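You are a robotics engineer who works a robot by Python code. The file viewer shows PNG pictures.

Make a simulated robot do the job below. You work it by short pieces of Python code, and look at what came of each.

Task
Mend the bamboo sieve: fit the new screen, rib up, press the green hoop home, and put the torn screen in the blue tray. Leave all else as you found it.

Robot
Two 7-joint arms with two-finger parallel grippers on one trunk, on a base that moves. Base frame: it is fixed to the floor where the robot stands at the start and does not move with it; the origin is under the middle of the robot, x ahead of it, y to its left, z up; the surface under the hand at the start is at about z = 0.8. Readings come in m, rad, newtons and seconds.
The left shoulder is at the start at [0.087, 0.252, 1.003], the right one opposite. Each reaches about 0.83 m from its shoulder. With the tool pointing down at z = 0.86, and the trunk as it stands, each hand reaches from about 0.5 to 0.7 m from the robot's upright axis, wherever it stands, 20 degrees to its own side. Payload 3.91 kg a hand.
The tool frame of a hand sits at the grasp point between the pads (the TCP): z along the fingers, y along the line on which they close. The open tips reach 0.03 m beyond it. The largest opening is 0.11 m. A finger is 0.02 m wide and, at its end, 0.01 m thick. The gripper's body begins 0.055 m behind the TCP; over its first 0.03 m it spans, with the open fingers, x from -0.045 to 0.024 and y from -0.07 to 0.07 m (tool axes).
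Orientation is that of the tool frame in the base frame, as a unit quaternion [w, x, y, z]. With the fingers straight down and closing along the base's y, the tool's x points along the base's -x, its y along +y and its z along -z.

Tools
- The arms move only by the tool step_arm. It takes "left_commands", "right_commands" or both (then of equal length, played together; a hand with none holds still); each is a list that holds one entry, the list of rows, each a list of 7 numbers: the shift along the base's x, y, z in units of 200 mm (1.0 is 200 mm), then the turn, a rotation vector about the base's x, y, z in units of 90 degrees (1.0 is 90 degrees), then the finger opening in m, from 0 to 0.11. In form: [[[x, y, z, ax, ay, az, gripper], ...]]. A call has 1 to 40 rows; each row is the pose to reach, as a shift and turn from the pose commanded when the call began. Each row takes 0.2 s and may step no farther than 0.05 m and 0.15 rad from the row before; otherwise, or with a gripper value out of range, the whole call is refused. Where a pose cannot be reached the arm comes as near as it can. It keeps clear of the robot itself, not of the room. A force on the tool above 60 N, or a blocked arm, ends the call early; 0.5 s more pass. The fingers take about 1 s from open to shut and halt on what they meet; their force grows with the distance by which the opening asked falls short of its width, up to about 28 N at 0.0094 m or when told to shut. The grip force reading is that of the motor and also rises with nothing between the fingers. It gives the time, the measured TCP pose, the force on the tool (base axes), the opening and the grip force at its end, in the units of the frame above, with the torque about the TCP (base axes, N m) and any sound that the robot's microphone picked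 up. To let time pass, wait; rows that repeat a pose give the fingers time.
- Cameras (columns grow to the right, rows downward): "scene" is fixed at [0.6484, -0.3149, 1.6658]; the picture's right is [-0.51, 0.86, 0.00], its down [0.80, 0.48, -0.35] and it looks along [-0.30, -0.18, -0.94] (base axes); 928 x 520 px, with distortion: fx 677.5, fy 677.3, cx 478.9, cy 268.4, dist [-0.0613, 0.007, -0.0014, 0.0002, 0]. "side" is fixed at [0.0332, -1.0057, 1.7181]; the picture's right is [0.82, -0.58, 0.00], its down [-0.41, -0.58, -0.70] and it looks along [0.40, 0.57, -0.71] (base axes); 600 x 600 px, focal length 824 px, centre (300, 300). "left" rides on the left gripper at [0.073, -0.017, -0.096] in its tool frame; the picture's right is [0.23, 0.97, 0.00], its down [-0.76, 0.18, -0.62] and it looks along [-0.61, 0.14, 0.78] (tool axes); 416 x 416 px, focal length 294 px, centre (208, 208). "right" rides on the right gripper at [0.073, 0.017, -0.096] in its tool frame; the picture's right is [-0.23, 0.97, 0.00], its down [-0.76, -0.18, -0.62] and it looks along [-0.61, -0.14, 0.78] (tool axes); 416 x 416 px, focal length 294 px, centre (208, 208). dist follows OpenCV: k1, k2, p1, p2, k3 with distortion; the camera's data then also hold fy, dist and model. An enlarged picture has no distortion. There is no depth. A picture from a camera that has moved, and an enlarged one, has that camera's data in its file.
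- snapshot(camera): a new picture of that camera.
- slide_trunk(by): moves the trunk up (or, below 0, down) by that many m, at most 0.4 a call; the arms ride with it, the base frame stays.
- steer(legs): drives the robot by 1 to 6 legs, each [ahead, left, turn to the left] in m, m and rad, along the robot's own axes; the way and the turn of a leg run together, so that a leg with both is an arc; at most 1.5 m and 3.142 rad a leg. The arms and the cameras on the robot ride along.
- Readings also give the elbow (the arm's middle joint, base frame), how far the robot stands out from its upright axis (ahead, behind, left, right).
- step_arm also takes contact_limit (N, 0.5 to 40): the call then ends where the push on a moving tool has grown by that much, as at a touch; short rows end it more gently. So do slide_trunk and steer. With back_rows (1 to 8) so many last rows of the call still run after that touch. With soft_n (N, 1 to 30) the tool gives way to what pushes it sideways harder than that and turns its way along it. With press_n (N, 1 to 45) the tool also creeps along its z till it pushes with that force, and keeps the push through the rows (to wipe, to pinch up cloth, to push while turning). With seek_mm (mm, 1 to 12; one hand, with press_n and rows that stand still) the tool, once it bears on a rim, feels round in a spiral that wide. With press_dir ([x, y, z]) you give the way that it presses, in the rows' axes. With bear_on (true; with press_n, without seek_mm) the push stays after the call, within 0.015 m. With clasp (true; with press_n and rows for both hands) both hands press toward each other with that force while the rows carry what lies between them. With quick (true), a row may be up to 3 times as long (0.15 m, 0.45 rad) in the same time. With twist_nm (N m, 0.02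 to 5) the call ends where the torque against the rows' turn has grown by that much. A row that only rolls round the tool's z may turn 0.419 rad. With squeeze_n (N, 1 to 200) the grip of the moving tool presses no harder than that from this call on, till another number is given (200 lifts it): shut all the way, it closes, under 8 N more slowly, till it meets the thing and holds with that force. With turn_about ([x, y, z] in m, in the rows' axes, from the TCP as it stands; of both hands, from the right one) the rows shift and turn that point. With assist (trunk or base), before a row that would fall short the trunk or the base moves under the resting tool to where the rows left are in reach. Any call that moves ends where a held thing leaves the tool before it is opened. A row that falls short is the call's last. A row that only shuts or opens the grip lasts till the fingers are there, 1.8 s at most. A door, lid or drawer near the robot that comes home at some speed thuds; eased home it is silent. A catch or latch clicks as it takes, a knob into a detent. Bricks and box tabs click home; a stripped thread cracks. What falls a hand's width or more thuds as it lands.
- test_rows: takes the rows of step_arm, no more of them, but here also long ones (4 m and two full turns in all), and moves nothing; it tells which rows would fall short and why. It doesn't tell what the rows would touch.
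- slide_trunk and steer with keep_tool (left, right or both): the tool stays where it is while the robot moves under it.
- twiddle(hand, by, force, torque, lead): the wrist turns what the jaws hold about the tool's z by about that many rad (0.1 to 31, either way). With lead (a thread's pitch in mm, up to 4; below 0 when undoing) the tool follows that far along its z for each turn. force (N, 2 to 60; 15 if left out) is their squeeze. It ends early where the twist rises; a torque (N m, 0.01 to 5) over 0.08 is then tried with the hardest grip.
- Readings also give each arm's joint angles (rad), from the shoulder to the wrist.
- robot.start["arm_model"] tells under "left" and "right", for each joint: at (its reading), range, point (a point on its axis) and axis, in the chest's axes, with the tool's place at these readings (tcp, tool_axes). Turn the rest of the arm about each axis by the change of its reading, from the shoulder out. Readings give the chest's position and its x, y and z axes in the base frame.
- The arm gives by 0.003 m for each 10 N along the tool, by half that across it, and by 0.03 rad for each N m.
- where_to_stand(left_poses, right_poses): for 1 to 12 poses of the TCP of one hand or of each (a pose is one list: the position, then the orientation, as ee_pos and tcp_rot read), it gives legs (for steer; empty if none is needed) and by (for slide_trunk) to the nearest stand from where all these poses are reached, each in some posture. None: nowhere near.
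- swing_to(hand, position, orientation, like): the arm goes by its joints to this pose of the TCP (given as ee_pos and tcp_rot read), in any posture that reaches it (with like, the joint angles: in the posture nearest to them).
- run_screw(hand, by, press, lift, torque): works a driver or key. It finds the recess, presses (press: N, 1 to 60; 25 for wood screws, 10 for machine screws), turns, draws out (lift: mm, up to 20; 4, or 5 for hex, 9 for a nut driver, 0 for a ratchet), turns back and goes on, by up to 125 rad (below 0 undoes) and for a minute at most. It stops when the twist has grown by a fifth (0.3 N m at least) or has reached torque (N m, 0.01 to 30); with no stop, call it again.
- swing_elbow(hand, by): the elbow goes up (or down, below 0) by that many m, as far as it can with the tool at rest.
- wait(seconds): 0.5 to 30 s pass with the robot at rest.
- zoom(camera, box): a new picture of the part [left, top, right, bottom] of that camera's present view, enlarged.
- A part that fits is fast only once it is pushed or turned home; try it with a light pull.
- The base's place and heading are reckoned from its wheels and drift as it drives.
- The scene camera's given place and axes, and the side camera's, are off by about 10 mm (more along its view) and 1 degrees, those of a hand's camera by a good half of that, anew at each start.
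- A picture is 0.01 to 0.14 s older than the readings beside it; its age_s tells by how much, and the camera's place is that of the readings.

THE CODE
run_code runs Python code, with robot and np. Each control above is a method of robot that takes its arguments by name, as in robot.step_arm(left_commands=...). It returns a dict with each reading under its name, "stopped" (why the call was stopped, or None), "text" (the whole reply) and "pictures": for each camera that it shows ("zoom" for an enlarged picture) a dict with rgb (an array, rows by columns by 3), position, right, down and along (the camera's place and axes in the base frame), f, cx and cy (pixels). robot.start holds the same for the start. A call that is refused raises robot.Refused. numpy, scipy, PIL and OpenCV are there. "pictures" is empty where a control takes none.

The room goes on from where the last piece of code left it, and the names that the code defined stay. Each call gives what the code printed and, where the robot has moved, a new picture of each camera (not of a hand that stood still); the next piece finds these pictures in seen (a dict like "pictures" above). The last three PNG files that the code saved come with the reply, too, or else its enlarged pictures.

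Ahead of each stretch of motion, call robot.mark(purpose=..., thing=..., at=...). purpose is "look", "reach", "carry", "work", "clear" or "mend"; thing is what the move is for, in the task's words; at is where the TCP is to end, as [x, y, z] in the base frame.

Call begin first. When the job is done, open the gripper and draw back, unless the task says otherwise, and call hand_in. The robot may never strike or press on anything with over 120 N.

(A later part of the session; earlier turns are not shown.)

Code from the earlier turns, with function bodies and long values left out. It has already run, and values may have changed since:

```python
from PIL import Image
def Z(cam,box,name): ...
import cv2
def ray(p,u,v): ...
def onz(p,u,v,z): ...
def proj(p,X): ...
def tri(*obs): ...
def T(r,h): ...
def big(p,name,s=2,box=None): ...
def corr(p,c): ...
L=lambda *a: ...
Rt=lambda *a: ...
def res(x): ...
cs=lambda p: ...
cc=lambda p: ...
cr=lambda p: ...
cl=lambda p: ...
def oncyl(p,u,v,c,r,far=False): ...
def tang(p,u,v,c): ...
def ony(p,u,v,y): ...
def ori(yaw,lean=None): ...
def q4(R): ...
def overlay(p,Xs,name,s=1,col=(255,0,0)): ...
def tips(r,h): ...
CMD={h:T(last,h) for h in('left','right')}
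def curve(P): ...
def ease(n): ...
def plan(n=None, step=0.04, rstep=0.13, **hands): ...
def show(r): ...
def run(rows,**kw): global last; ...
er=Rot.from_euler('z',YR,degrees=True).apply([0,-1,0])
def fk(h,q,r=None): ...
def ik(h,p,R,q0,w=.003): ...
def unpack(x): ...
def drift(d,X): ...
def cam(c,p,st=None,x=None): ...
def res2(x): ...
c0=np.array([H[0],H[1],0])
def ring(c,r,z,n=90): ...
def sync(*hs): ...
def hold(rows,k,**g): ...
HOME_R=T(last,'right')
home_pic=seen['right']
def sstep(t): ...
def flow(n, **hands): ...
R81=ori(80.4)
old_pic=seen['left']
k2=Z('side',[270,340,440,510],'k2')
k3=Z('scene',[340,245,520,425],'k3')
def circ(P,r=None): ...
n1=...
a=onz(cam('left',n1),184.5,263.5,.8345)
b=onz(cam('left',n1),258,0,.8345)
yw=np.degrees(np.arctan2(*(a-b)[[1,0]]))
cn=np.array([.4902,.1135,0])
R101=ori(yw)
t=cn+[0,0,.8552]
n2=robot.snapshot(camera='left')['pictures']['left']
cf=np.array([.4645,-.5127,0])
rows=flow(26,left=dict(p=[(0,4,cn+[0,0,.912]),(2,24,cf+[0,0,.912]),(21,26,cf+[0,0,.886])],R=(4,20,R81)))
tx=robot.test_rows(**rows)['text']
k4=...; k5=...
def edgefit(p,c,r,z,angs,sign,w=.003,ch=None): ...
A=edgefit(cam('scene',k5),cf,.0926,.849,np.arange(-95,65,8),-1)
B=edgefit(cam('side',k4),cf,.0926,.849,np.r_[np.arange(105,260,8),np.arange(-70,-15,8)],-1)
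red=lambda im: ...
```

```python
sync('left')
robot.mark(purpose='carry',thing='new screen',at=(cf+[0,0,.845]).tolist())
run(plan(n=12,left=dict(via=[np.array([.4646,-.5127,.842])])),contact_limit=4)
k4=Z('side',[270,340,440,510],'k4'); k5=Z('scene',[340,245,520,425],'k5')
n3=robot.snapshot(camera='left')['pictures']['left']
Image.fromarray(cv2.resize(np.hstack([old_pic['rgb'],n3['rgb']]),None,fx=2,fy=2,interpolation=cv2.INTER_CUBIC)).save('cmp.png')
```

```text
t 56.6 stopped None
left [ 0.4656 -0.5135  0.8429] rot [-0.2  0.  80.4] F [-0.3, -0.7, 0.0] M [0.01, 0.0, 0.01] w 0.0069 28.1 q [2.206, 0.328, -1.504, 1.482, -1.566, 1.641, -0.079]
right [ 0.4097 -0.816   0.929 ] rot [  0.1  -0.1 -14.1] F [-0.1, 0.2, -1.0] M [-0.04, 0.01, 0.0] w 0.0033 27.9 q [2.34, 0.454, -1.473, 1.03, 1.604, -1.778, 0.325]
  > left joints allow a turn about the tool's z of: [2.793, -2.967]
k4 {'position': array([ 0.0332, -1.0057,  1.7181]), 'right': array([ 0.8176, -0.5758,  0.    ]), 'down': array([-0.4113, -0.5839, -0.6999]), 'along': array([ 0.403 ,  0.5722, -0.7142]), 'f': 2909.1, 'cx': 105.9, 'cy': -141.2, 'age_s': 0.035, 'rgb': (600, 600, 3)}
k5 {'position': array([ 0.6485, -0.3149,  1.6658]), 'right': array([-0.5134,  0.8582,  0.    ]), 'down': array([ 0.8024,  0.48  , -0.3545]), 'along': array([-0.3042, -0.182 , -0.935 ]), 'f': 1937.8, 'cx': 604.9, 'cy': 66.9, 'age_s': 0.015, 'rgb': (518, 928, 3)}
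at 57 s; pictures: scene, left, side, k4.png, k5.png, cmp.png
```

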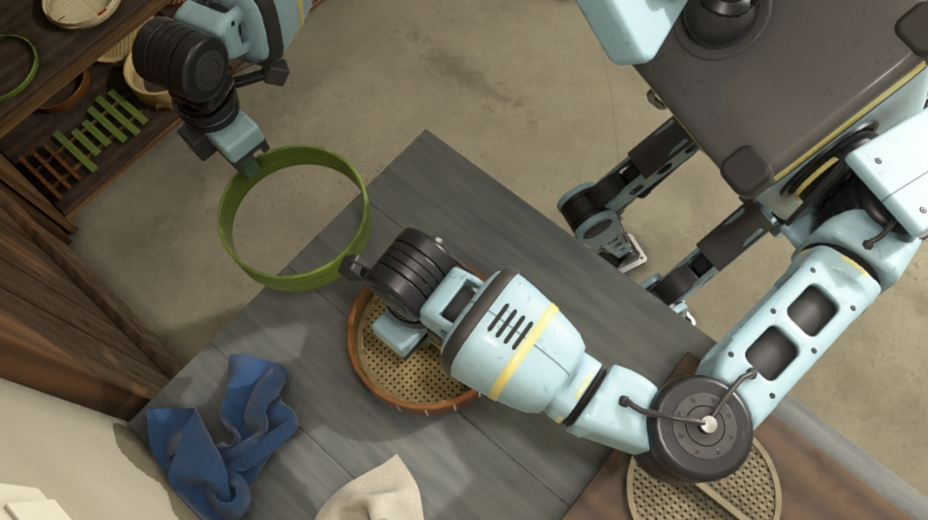

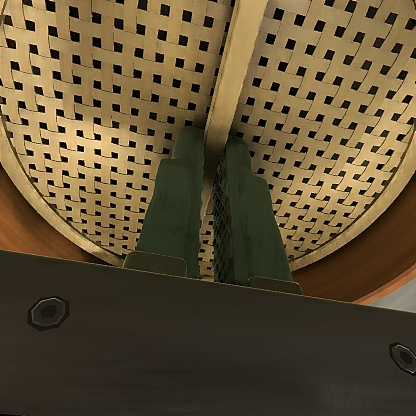

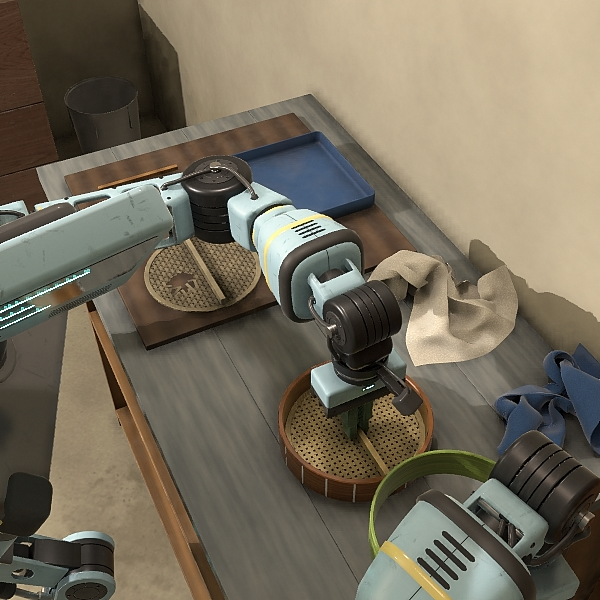

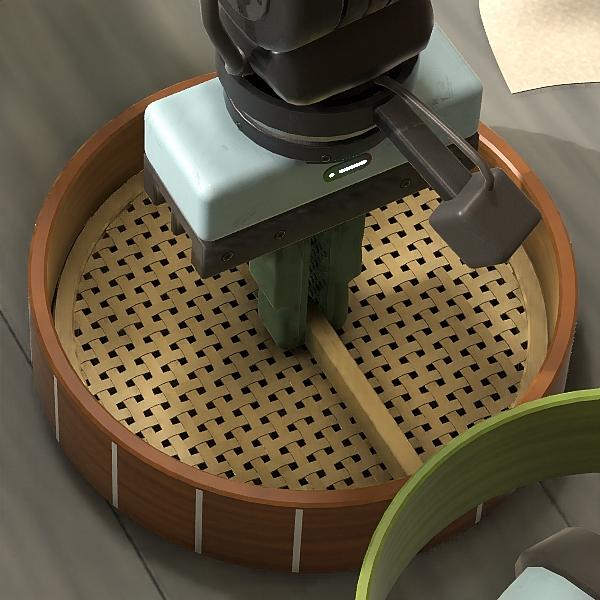

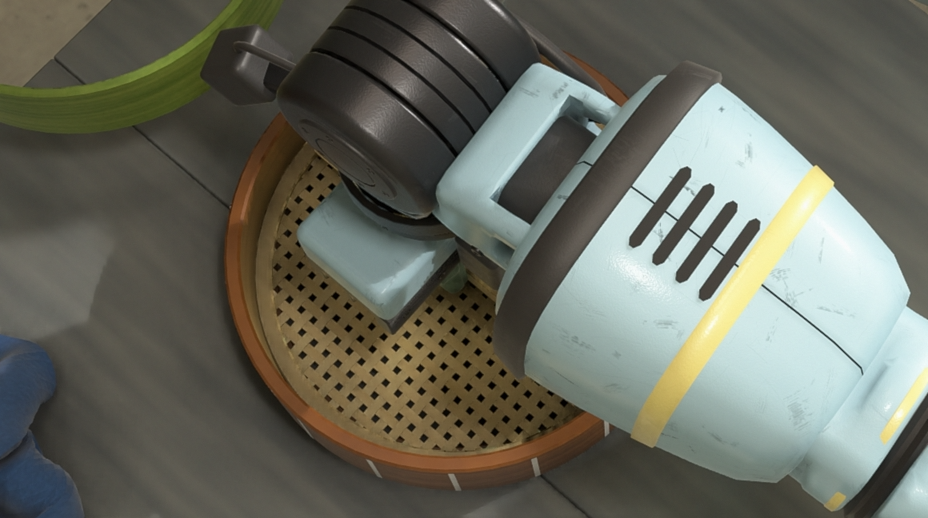

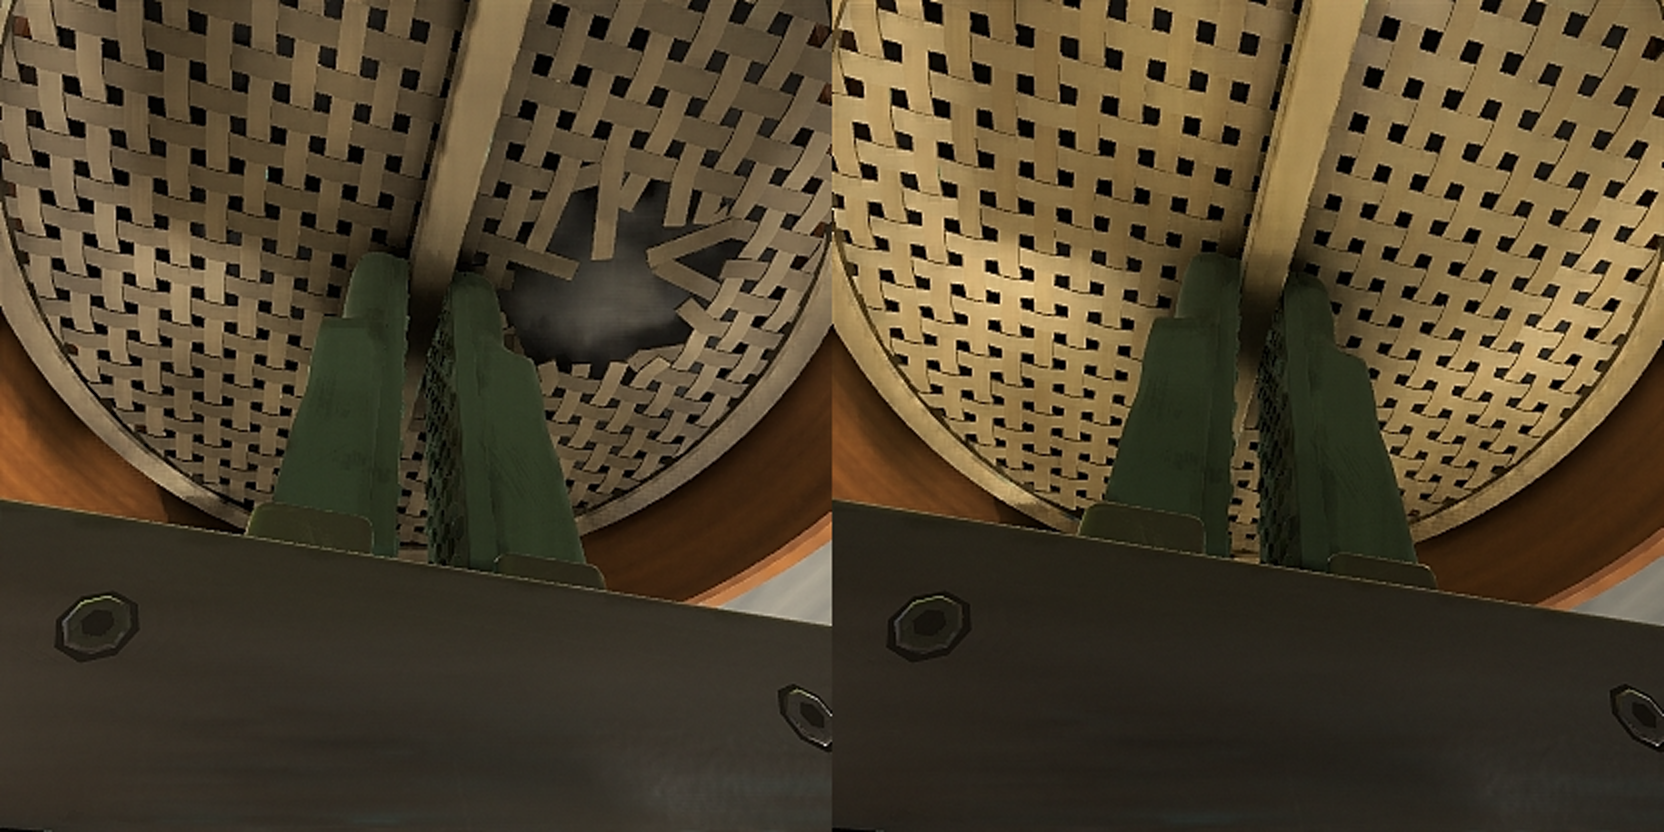

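```python
sync('left','right'); print(HOME_R[0])
hx=np.array([.4424,-.6016,0]); lx=c0-.092*er
rows=flow(15,left=dict(p=[(1,6,cf+[0,0,.955]),(3,11,lx+[0,0,.955]),(12,15,lx+[0,0,.934])],g=(0,1,.032),R=(3,11,ori(76))),
  right=dict(p=[(4,13,hx+[0,0,.928]),(11,15,hx+[0,0,.914])],R=(4,12,HOME_R[1])))
tx=robot.test_rows(**rows)['text']; print(tx)
if 'every row' in tx:
    robot.mark(purpose='carry',thing='green hoop',at=(hx+[0,0,.914]).tolist())
    run(rows)
    k4=Z('side',[270,340,440,510],'k4'); k5=Z('scene',[340,235,530,425],'k5')
    n3=robot.snapshot(camera='right')['pictures']['right']
    Image.fromarray(cv2.resize(np.hstack([home_pic['rgb'],n3['rgb']]),None,fx=2,fy=2,interpolation=cv2.INTER_CUBIC)).save('cmp.png')
```

```text
[ 0.4423 -0.601   0.8773]
left max step 0.032 0.014
right max step 0.034 0.001
every row is in reach
t 60.3 stopped None
left [ 0.4865 -0.4226  0.9342] rot [ 0.5  0.1 76. ] F [0.4, 0.0, 0.5] M [0.05, 0.0, 0.03] w 0.0321 0.0 q [2.382, 0.569, -1.473, 1.646, -1.388, 1.765, -0.204]
right [ 0.4429 -0.6026  0.9146] rot [  0.2   0.3 -14. ] F [-0.4, -0.2, -0.9] M [-0.06, 0.02, 0.02] w 0.0033 27.6 q [2.323, 0.169, -1.463, 1.229, 1.658, -1.737, 0.813]
  > left joints allow a turn about the tool's z of: [2.793, -3.316]
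  > right joints allow a turn about the tool's z of: [2.094, -3.665]
k4 {'position': array([ 0.0332, -1.0057,  1.7181]), 'right': array([ 0.8176, -0.5758,  0.    ]), 'down': array([-0.4113, -0.5839, -0.6999]), 'along': array([ 0.403 ,  0.5722, -0.7142]), 'f': 2909.1, 'cx': 105.9, 'cy': -141.2, 'age_s': 0.024, 'rgb': (600, 600, 3)}
k5 {'position': array([ 0.6485, -0.3149,  1.6658]), 'right': array([-0.5134,  0.8582,  0.    ]), 'down': array([ 0.8024,  0.48  , -0.3545]), 'along': array([-0.3042, -0.182 , -0.935 ]), 'f': 1835.8, 'cx': 583.9, 'cy': 90.6, 'age_s': 0.037, 'rgb': (518, 928, 3)}
at 60 s; pictures: scene, right, left, side, k4.png, k5.png, cmp.png
```

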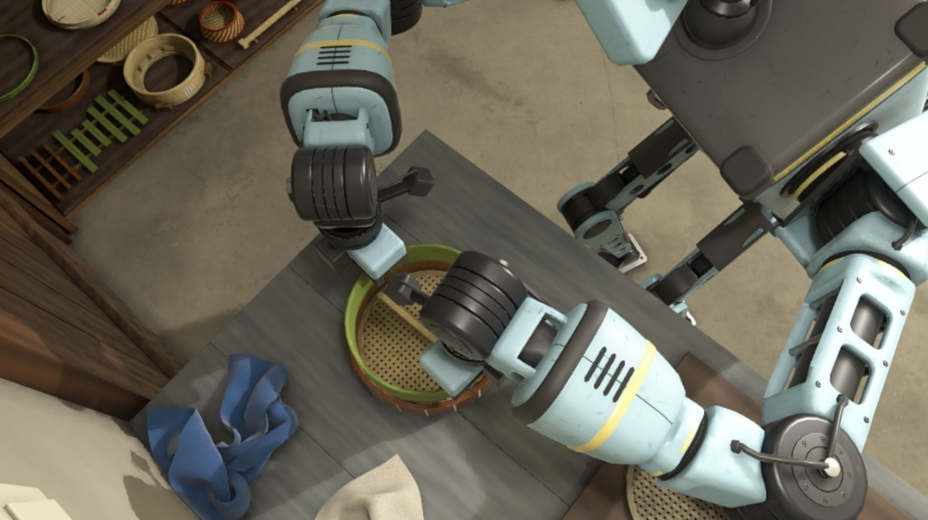

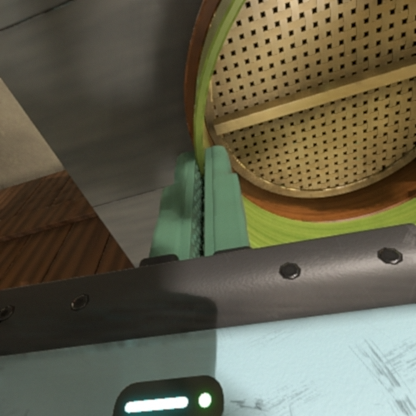

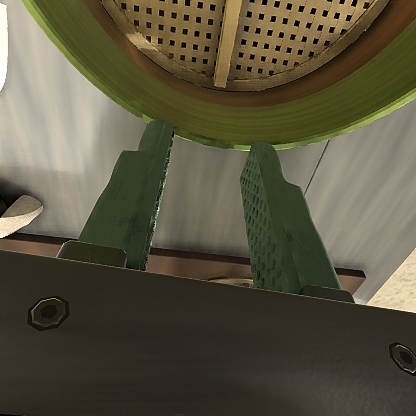

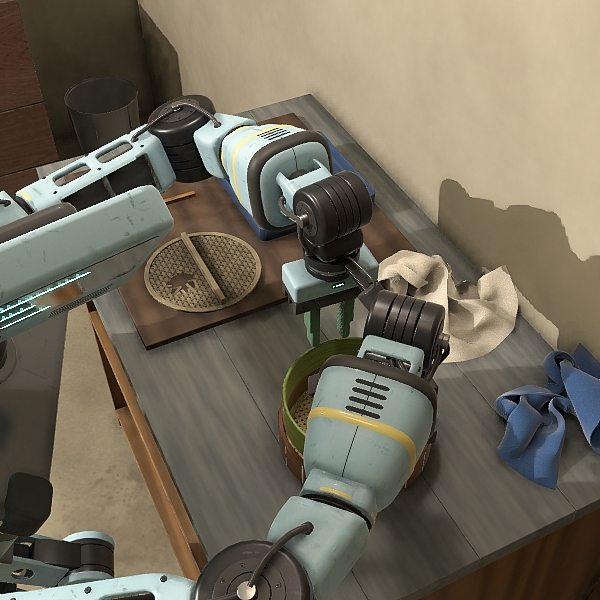

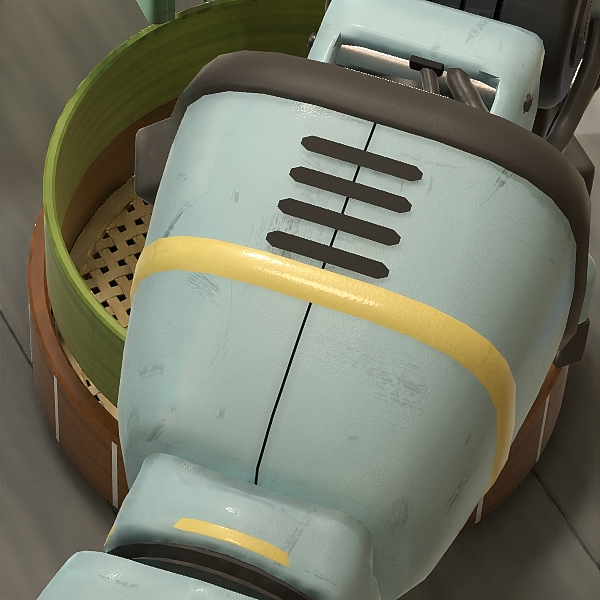

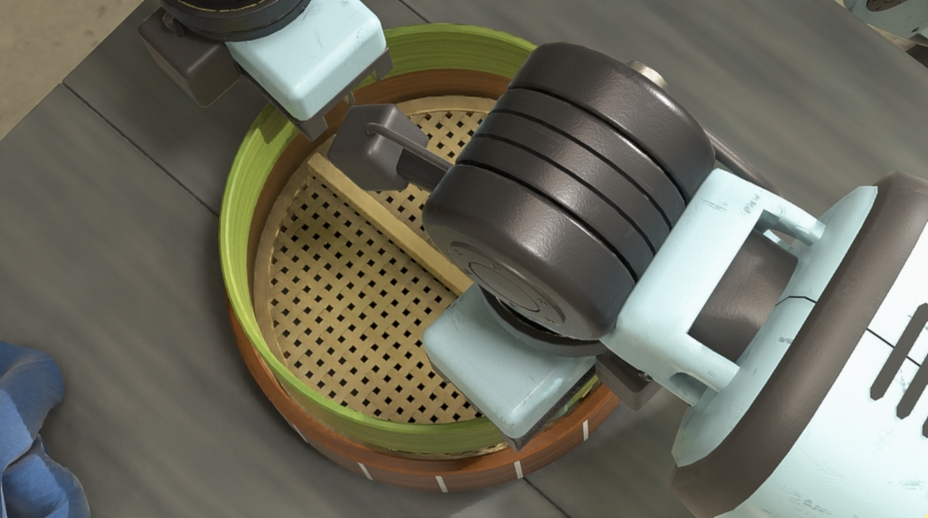

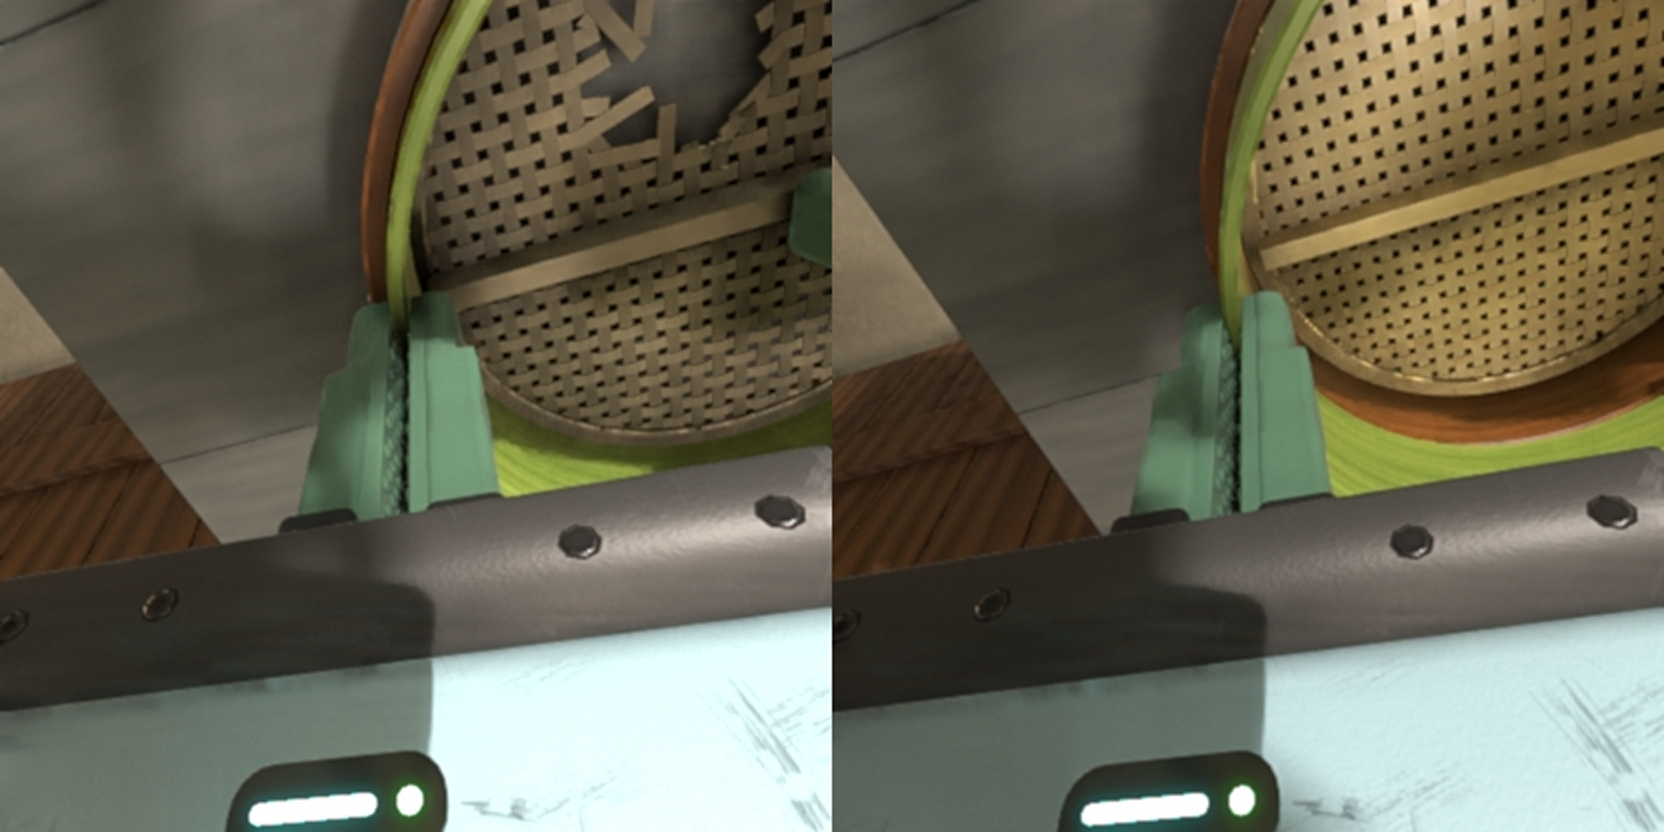

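```python
ch=np.array([.465,-.5123,0])
Mh=ring(ch,.0945,.8935,60)+ring(ch,.0897,.8495,60)
overlay(cam('left',seen['left']),Mh,'o1',2); overlay(cam('scene',k5),Mh,'o2',2); overlay(cam('side',k4),Mh+ring(ch,.0945,.8495,60),'o3',2)
```

```text
at 60 s; pictures: o1.png, o2.png, o3.png
```

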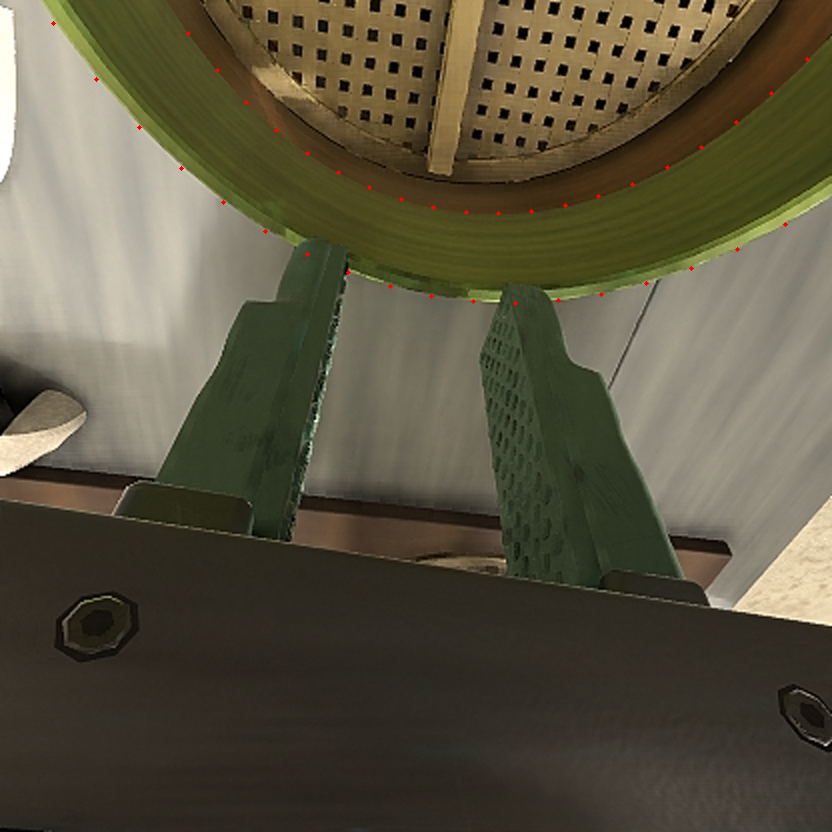

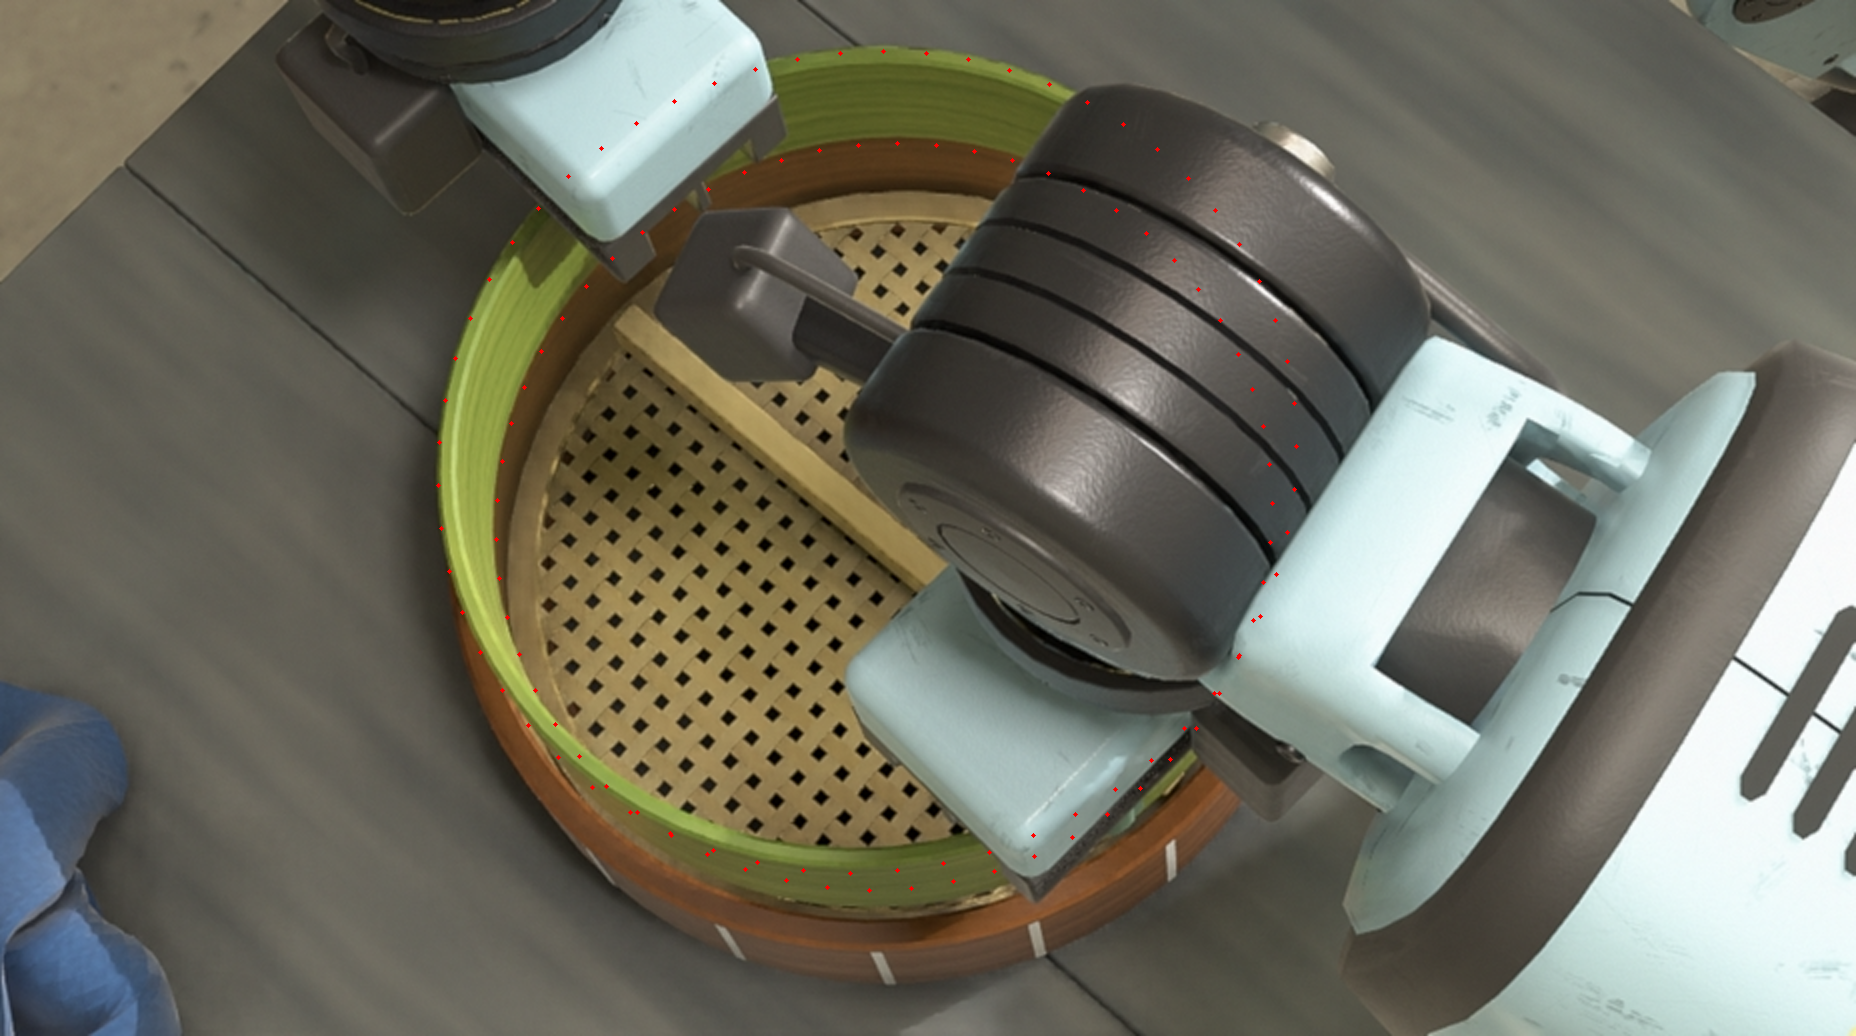

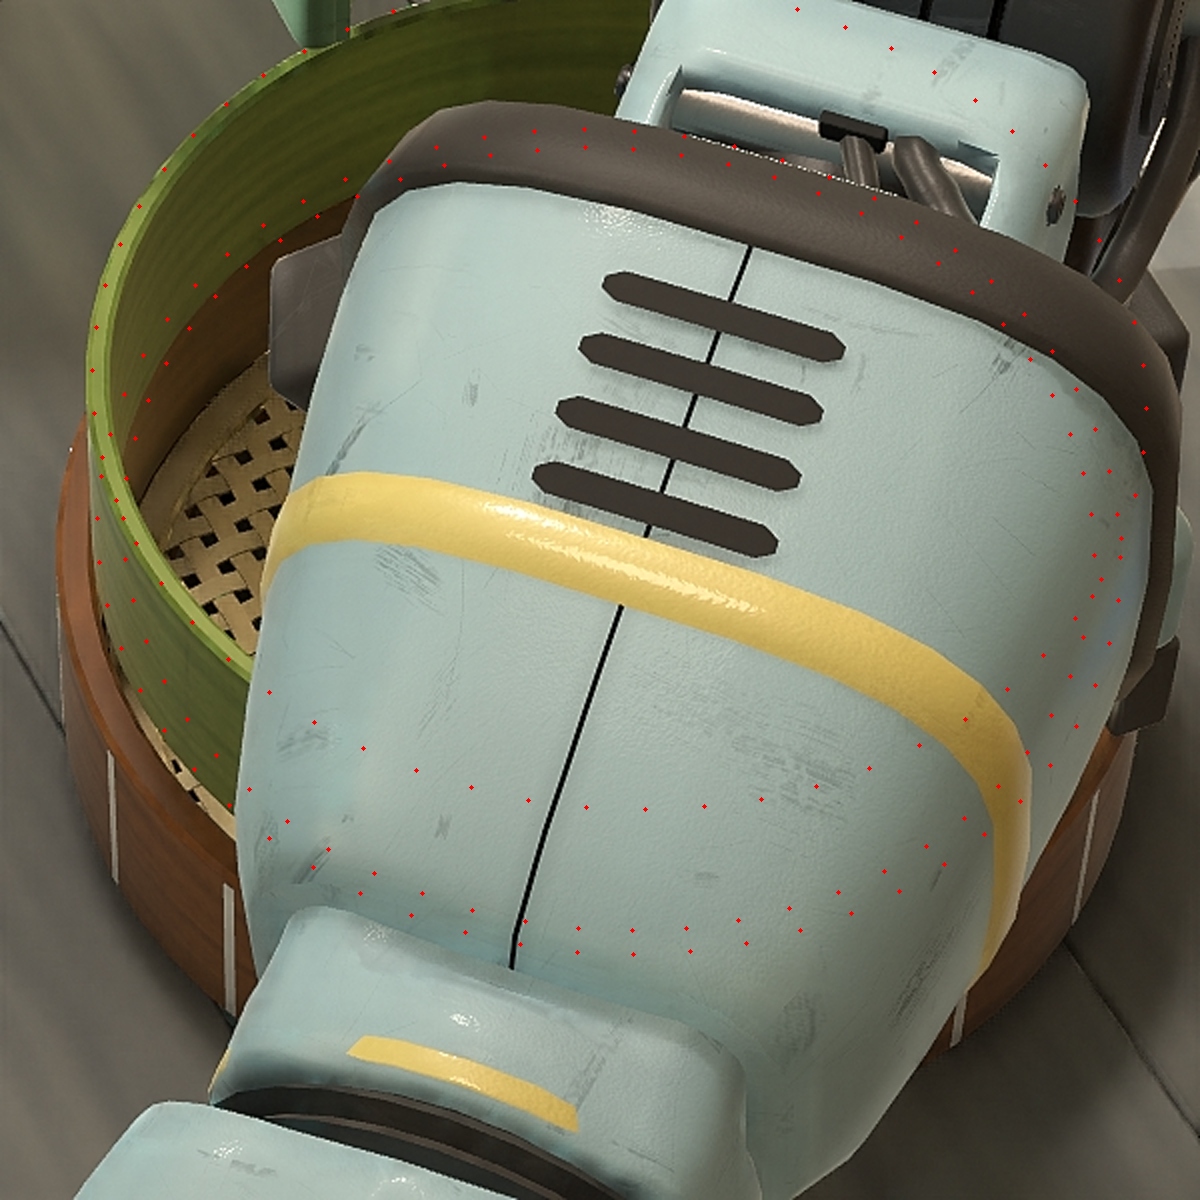

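```python
sync('left','right'); pr_=CMD['right'][0]+[.0005,.001,0]
robot.mark(purpose='carry',thing='green hoop',at=[float(pr_[0]),float(pr_[1]),.877])
run(flow(12,right=dict(p=[(0,1,pr_),(0,12,np.r_[pr_[:2],.8765])]),left=dict(p=[(0,12,lx+[0,0,.893])])),contact_limit=6)
k5=Z('scene',[340,245,520,425],'k5')
```

```text
right max step 0.005 0.0
left max step 0.005 0.0
t 63.1 stopped None
left [ 0.4868 -0.4239  0.8941] rot [ 0.5  0.1 76. ] F [-0.1, -0.2, 0.0] M [-0.01, 0.02, -0.01] w 0.0321 0.0 q [2.314, 0.581, -1.501, 1.679, -1.449, 1.702, -0.197]
right [ 0.4437 -0.6016  0.8765] rot [  0.5   0.2 -14.1] F [0.2, 0.0, 1.4] M [0.06, -0.02, -0.06] w 0.0033 27.3 q [2.26, 0.178, -1.48, 1.257, 1.613, -1.688, 0.824]
  > left joints allow a turn about the tool's z of: [2.793, -3.142]
  > right joints allow a turn about the tool's z of: [2.094, -3.665]
k5 {'position': array([ 0.6485, -0.3149,  1.6658]), 'right': array([-0.5134,  0.8582,  0.    ]), 'down': array([ 0.8024,  0.48  , -0.3545]), 'along': array([-0.3042, -0.182 , -0.935 ]), 'f': 1937.8, 'cx': 604.9, 'cy': 66.9, 'age_s': 0.028, 'rgb': (518, 928, 3)}
at 63 s; pictures: scene, right, left, side, k5.png
```

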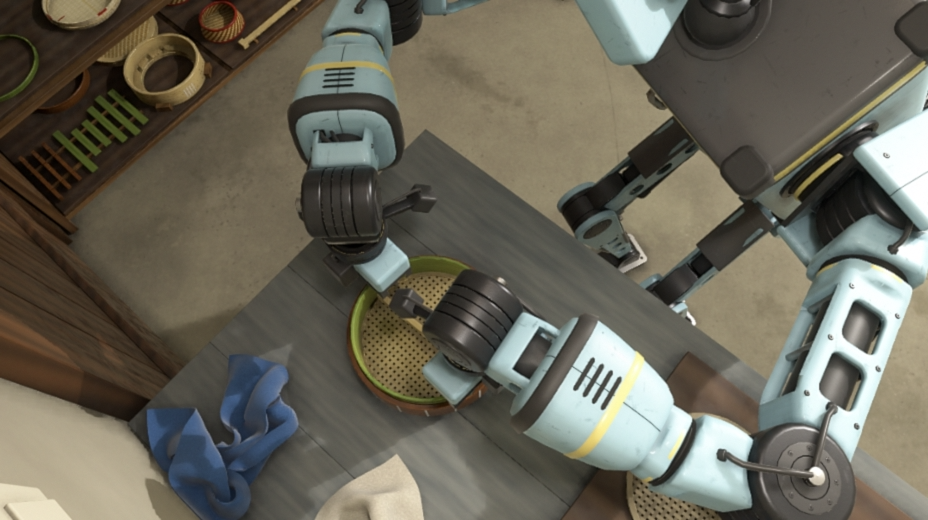

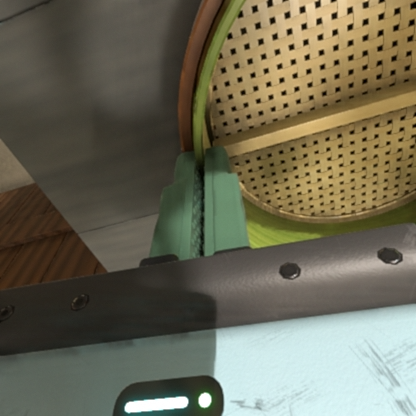

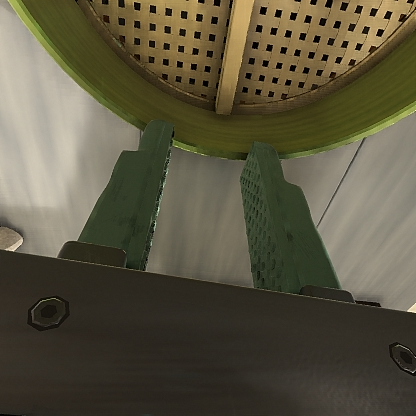

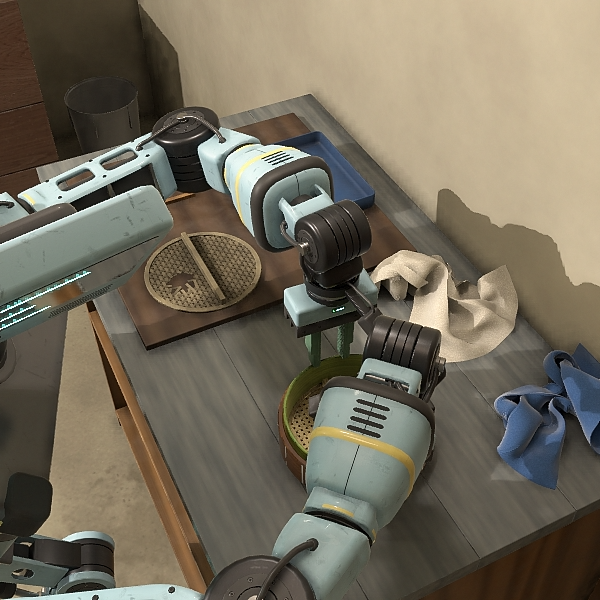

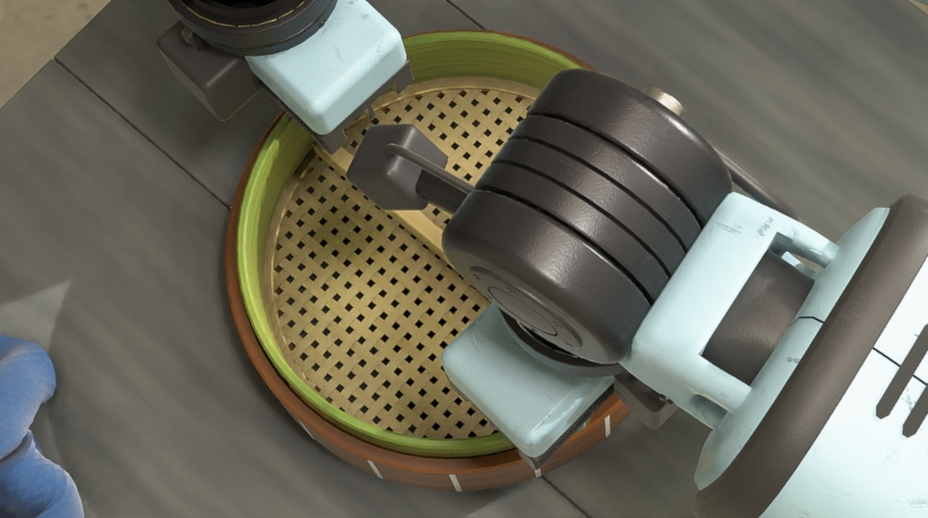

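```python
rest_R=CMD['right'][0].copy()
robot.mark(purpose='work',thing='green hoop',at=(rest_R-[0,0,.002]).tolist())
run(hold(flow(6,left=dict(p=[(0,6,lx+[0,0,.879])]),right=dict(p=[(2,6,rest_R-[0,0,.006])])),2));
```

```text
left max step 0.003 0.0
right max step 0.002 0.0
t 64.8 stopped None
left [ 0.4862 -0.4237  0.8887] rot [ 0.1  0.  76.2] F [2.3, 2.0, 19.7] M [0.03, 0.02, -0.02] w 0.0321 0.1 q [2.304, 0.585, -1.501, 1.686, -1.461, 1.691, -0.195]
right [ 0.4434 -0.6016  0.8762] rot [  0.2  -0.1 -14.3] F [1.8, -1.9, 10.6] M [-0.04, 0.06, -0.02] w 0.0033 28.3 q [2.257, 0.178, -1.482, 1.257, 1.606, -1.684, 0.824]
  > left_mean force: [1.67, 1.67, 19.12]
  > right_mean force: [2.28, -1.28, 11.18]
  > left joints allow a turn about the tool's z of: [2.793, -3.142]
  > right joints allow a turn about the tool's z of: [2.094, -3.665]
  > heard: snap
at 65 s; pictures: scene, left, side
```

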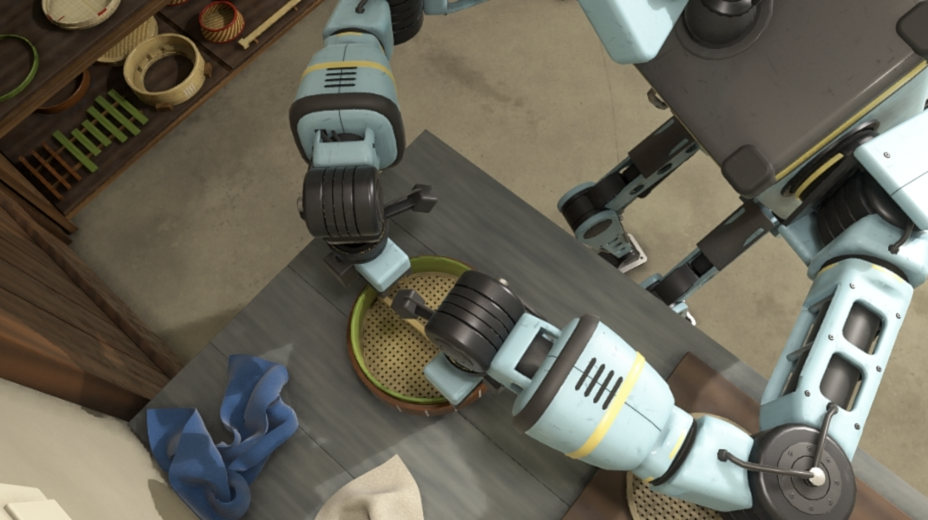

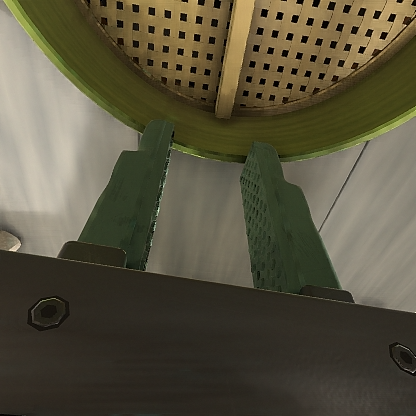

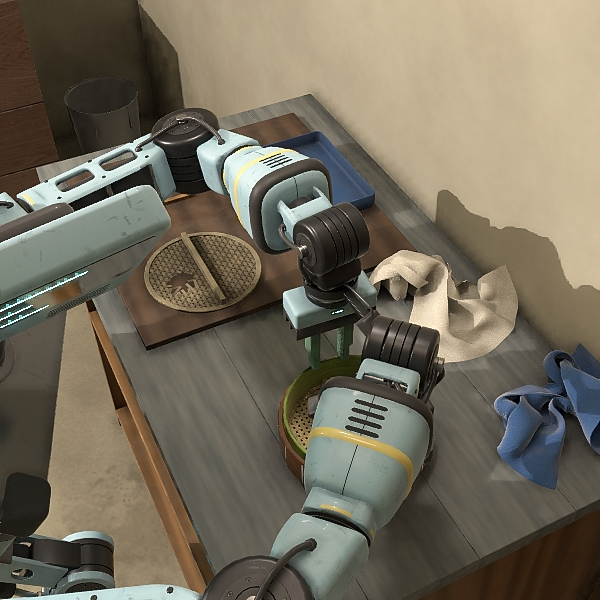

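```python
p_a=Z('right',[150,60,290,200],'p_a'); s_a=Z('side',[270,420,350,500],'s_a')
robot.mark(purpose='work',thing='green hoop',at=(rest_R+[0,0,.0035]).tolist())
run(hold(flow(5,left=dict(p=[(0,3,lx+[0,0,.902])]),right=dict(p=[(0,5,rest_R+[0,0,.0035])])),2))
p_b=Z('right',[150,60,290,200],'p_b'); s_b=Z('side',[270,420,350,500],'s_b')
Image.fromarray(cv2.resize(np.hstack([p_a['rgb'],p_b['rgb']]),None,fx=2,fy=2,interpolation=cv2.INTER_CUBIC)).save('cmp.png')
Image.fromarray(np.hstack([s_a['rgb'],s_b['rgb']])).save('cmp2.png')
```

```text
p_a {'position': array([ 0.3761, -0.5672,  0.9708]), 'right': array([0.4584, 0.8887, 0.0041]), 'down': array([ 0.6935, -0.3606,  0.6237]), 'along': array([ 0.5558, -0.283 , -0.7817]), 'f': 875.1, 'cx': 172.3, 'cy': 439.8, 'age_s': 0.02, 'rgb': (416, 416, 3)}
s_a {'position': array([ 0.0332, -1.0057,  1.7181]), 'right': array([ 0.8176, -0.5758,  0.    ]), 'down': array([-0.4113, -0.5839, -0.6999]), 'along': array([ 0.403 ,  0.5722, -0.7142]), 'f': 6181.8, 'cx': 225.0, 'cy': -900.0, 'age_s': 0.043, 'rgb': (600, 600, 3)}
left max step 0.011 0.0
right max step 0.003 0.0
t 66.3 stopped None
left [ 0.4869 -0.4228  0.9024] rot [ 0.6  0.  76. ] F [0.0, -0.3, -1.0] M [0.05, -0.02, 0.01] w 0.0321 0.1 q [2.342, 0.578, -1.51, 1.672, -1.426, 1.707, -0.199]
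right [ 0.4437 -0.6015  0.8778] rot [  0.    0.2 -14. ] F [0.1, 0.9, -1.3] M [-0.18, 0.04, -0.01] w 0.0033 27.7 q [2.264, 0.176, -1.478, 1.255, 1.609, -1.696, 0.824]
  > left_mean force: [-0.18, -0.26, 0.11]
  > right_mean force: [-0.34, 0.74, -2.27]
  > left joints allow a turn about the tool's z of: [2.793, -3.142]
  > right joints allow a turn about the tool's z of: [2.094, -3.665]
p_b {'position': array([ 0.3777, -0.5675,  0.9743]), 'right': array([ 0.4575,  0.8892, -0.0006]), 'down': array([ 0.6984, -0.3588,  0.6192]), 'along': array([ 0.5504, -0.2836, -0.7852]), 'f': 875.1, 'cx': 172.3, 'cy': 439.8, 'age_s': 0.015, 'rgb': (416, 416, 3)}
s_b {'position': array([ 0.0332, -1.0057,  1.7181]), 'right': array([ 0.8176, -0.5758,  0.    ]), 'down': array([-0.4113, -0.5839, -0.6999]), 'along': array([ 0.403 ,  0.5722, -0.7142]), 'f': 6181.8, 'cx': 225.0, 'cy': -900.0, 'age_s': 0.039, 'rgb': (600, 600, 3)}
at 66 s; pictures: scene, left, side, s_b.png, cmp.png, cmp2.png
```

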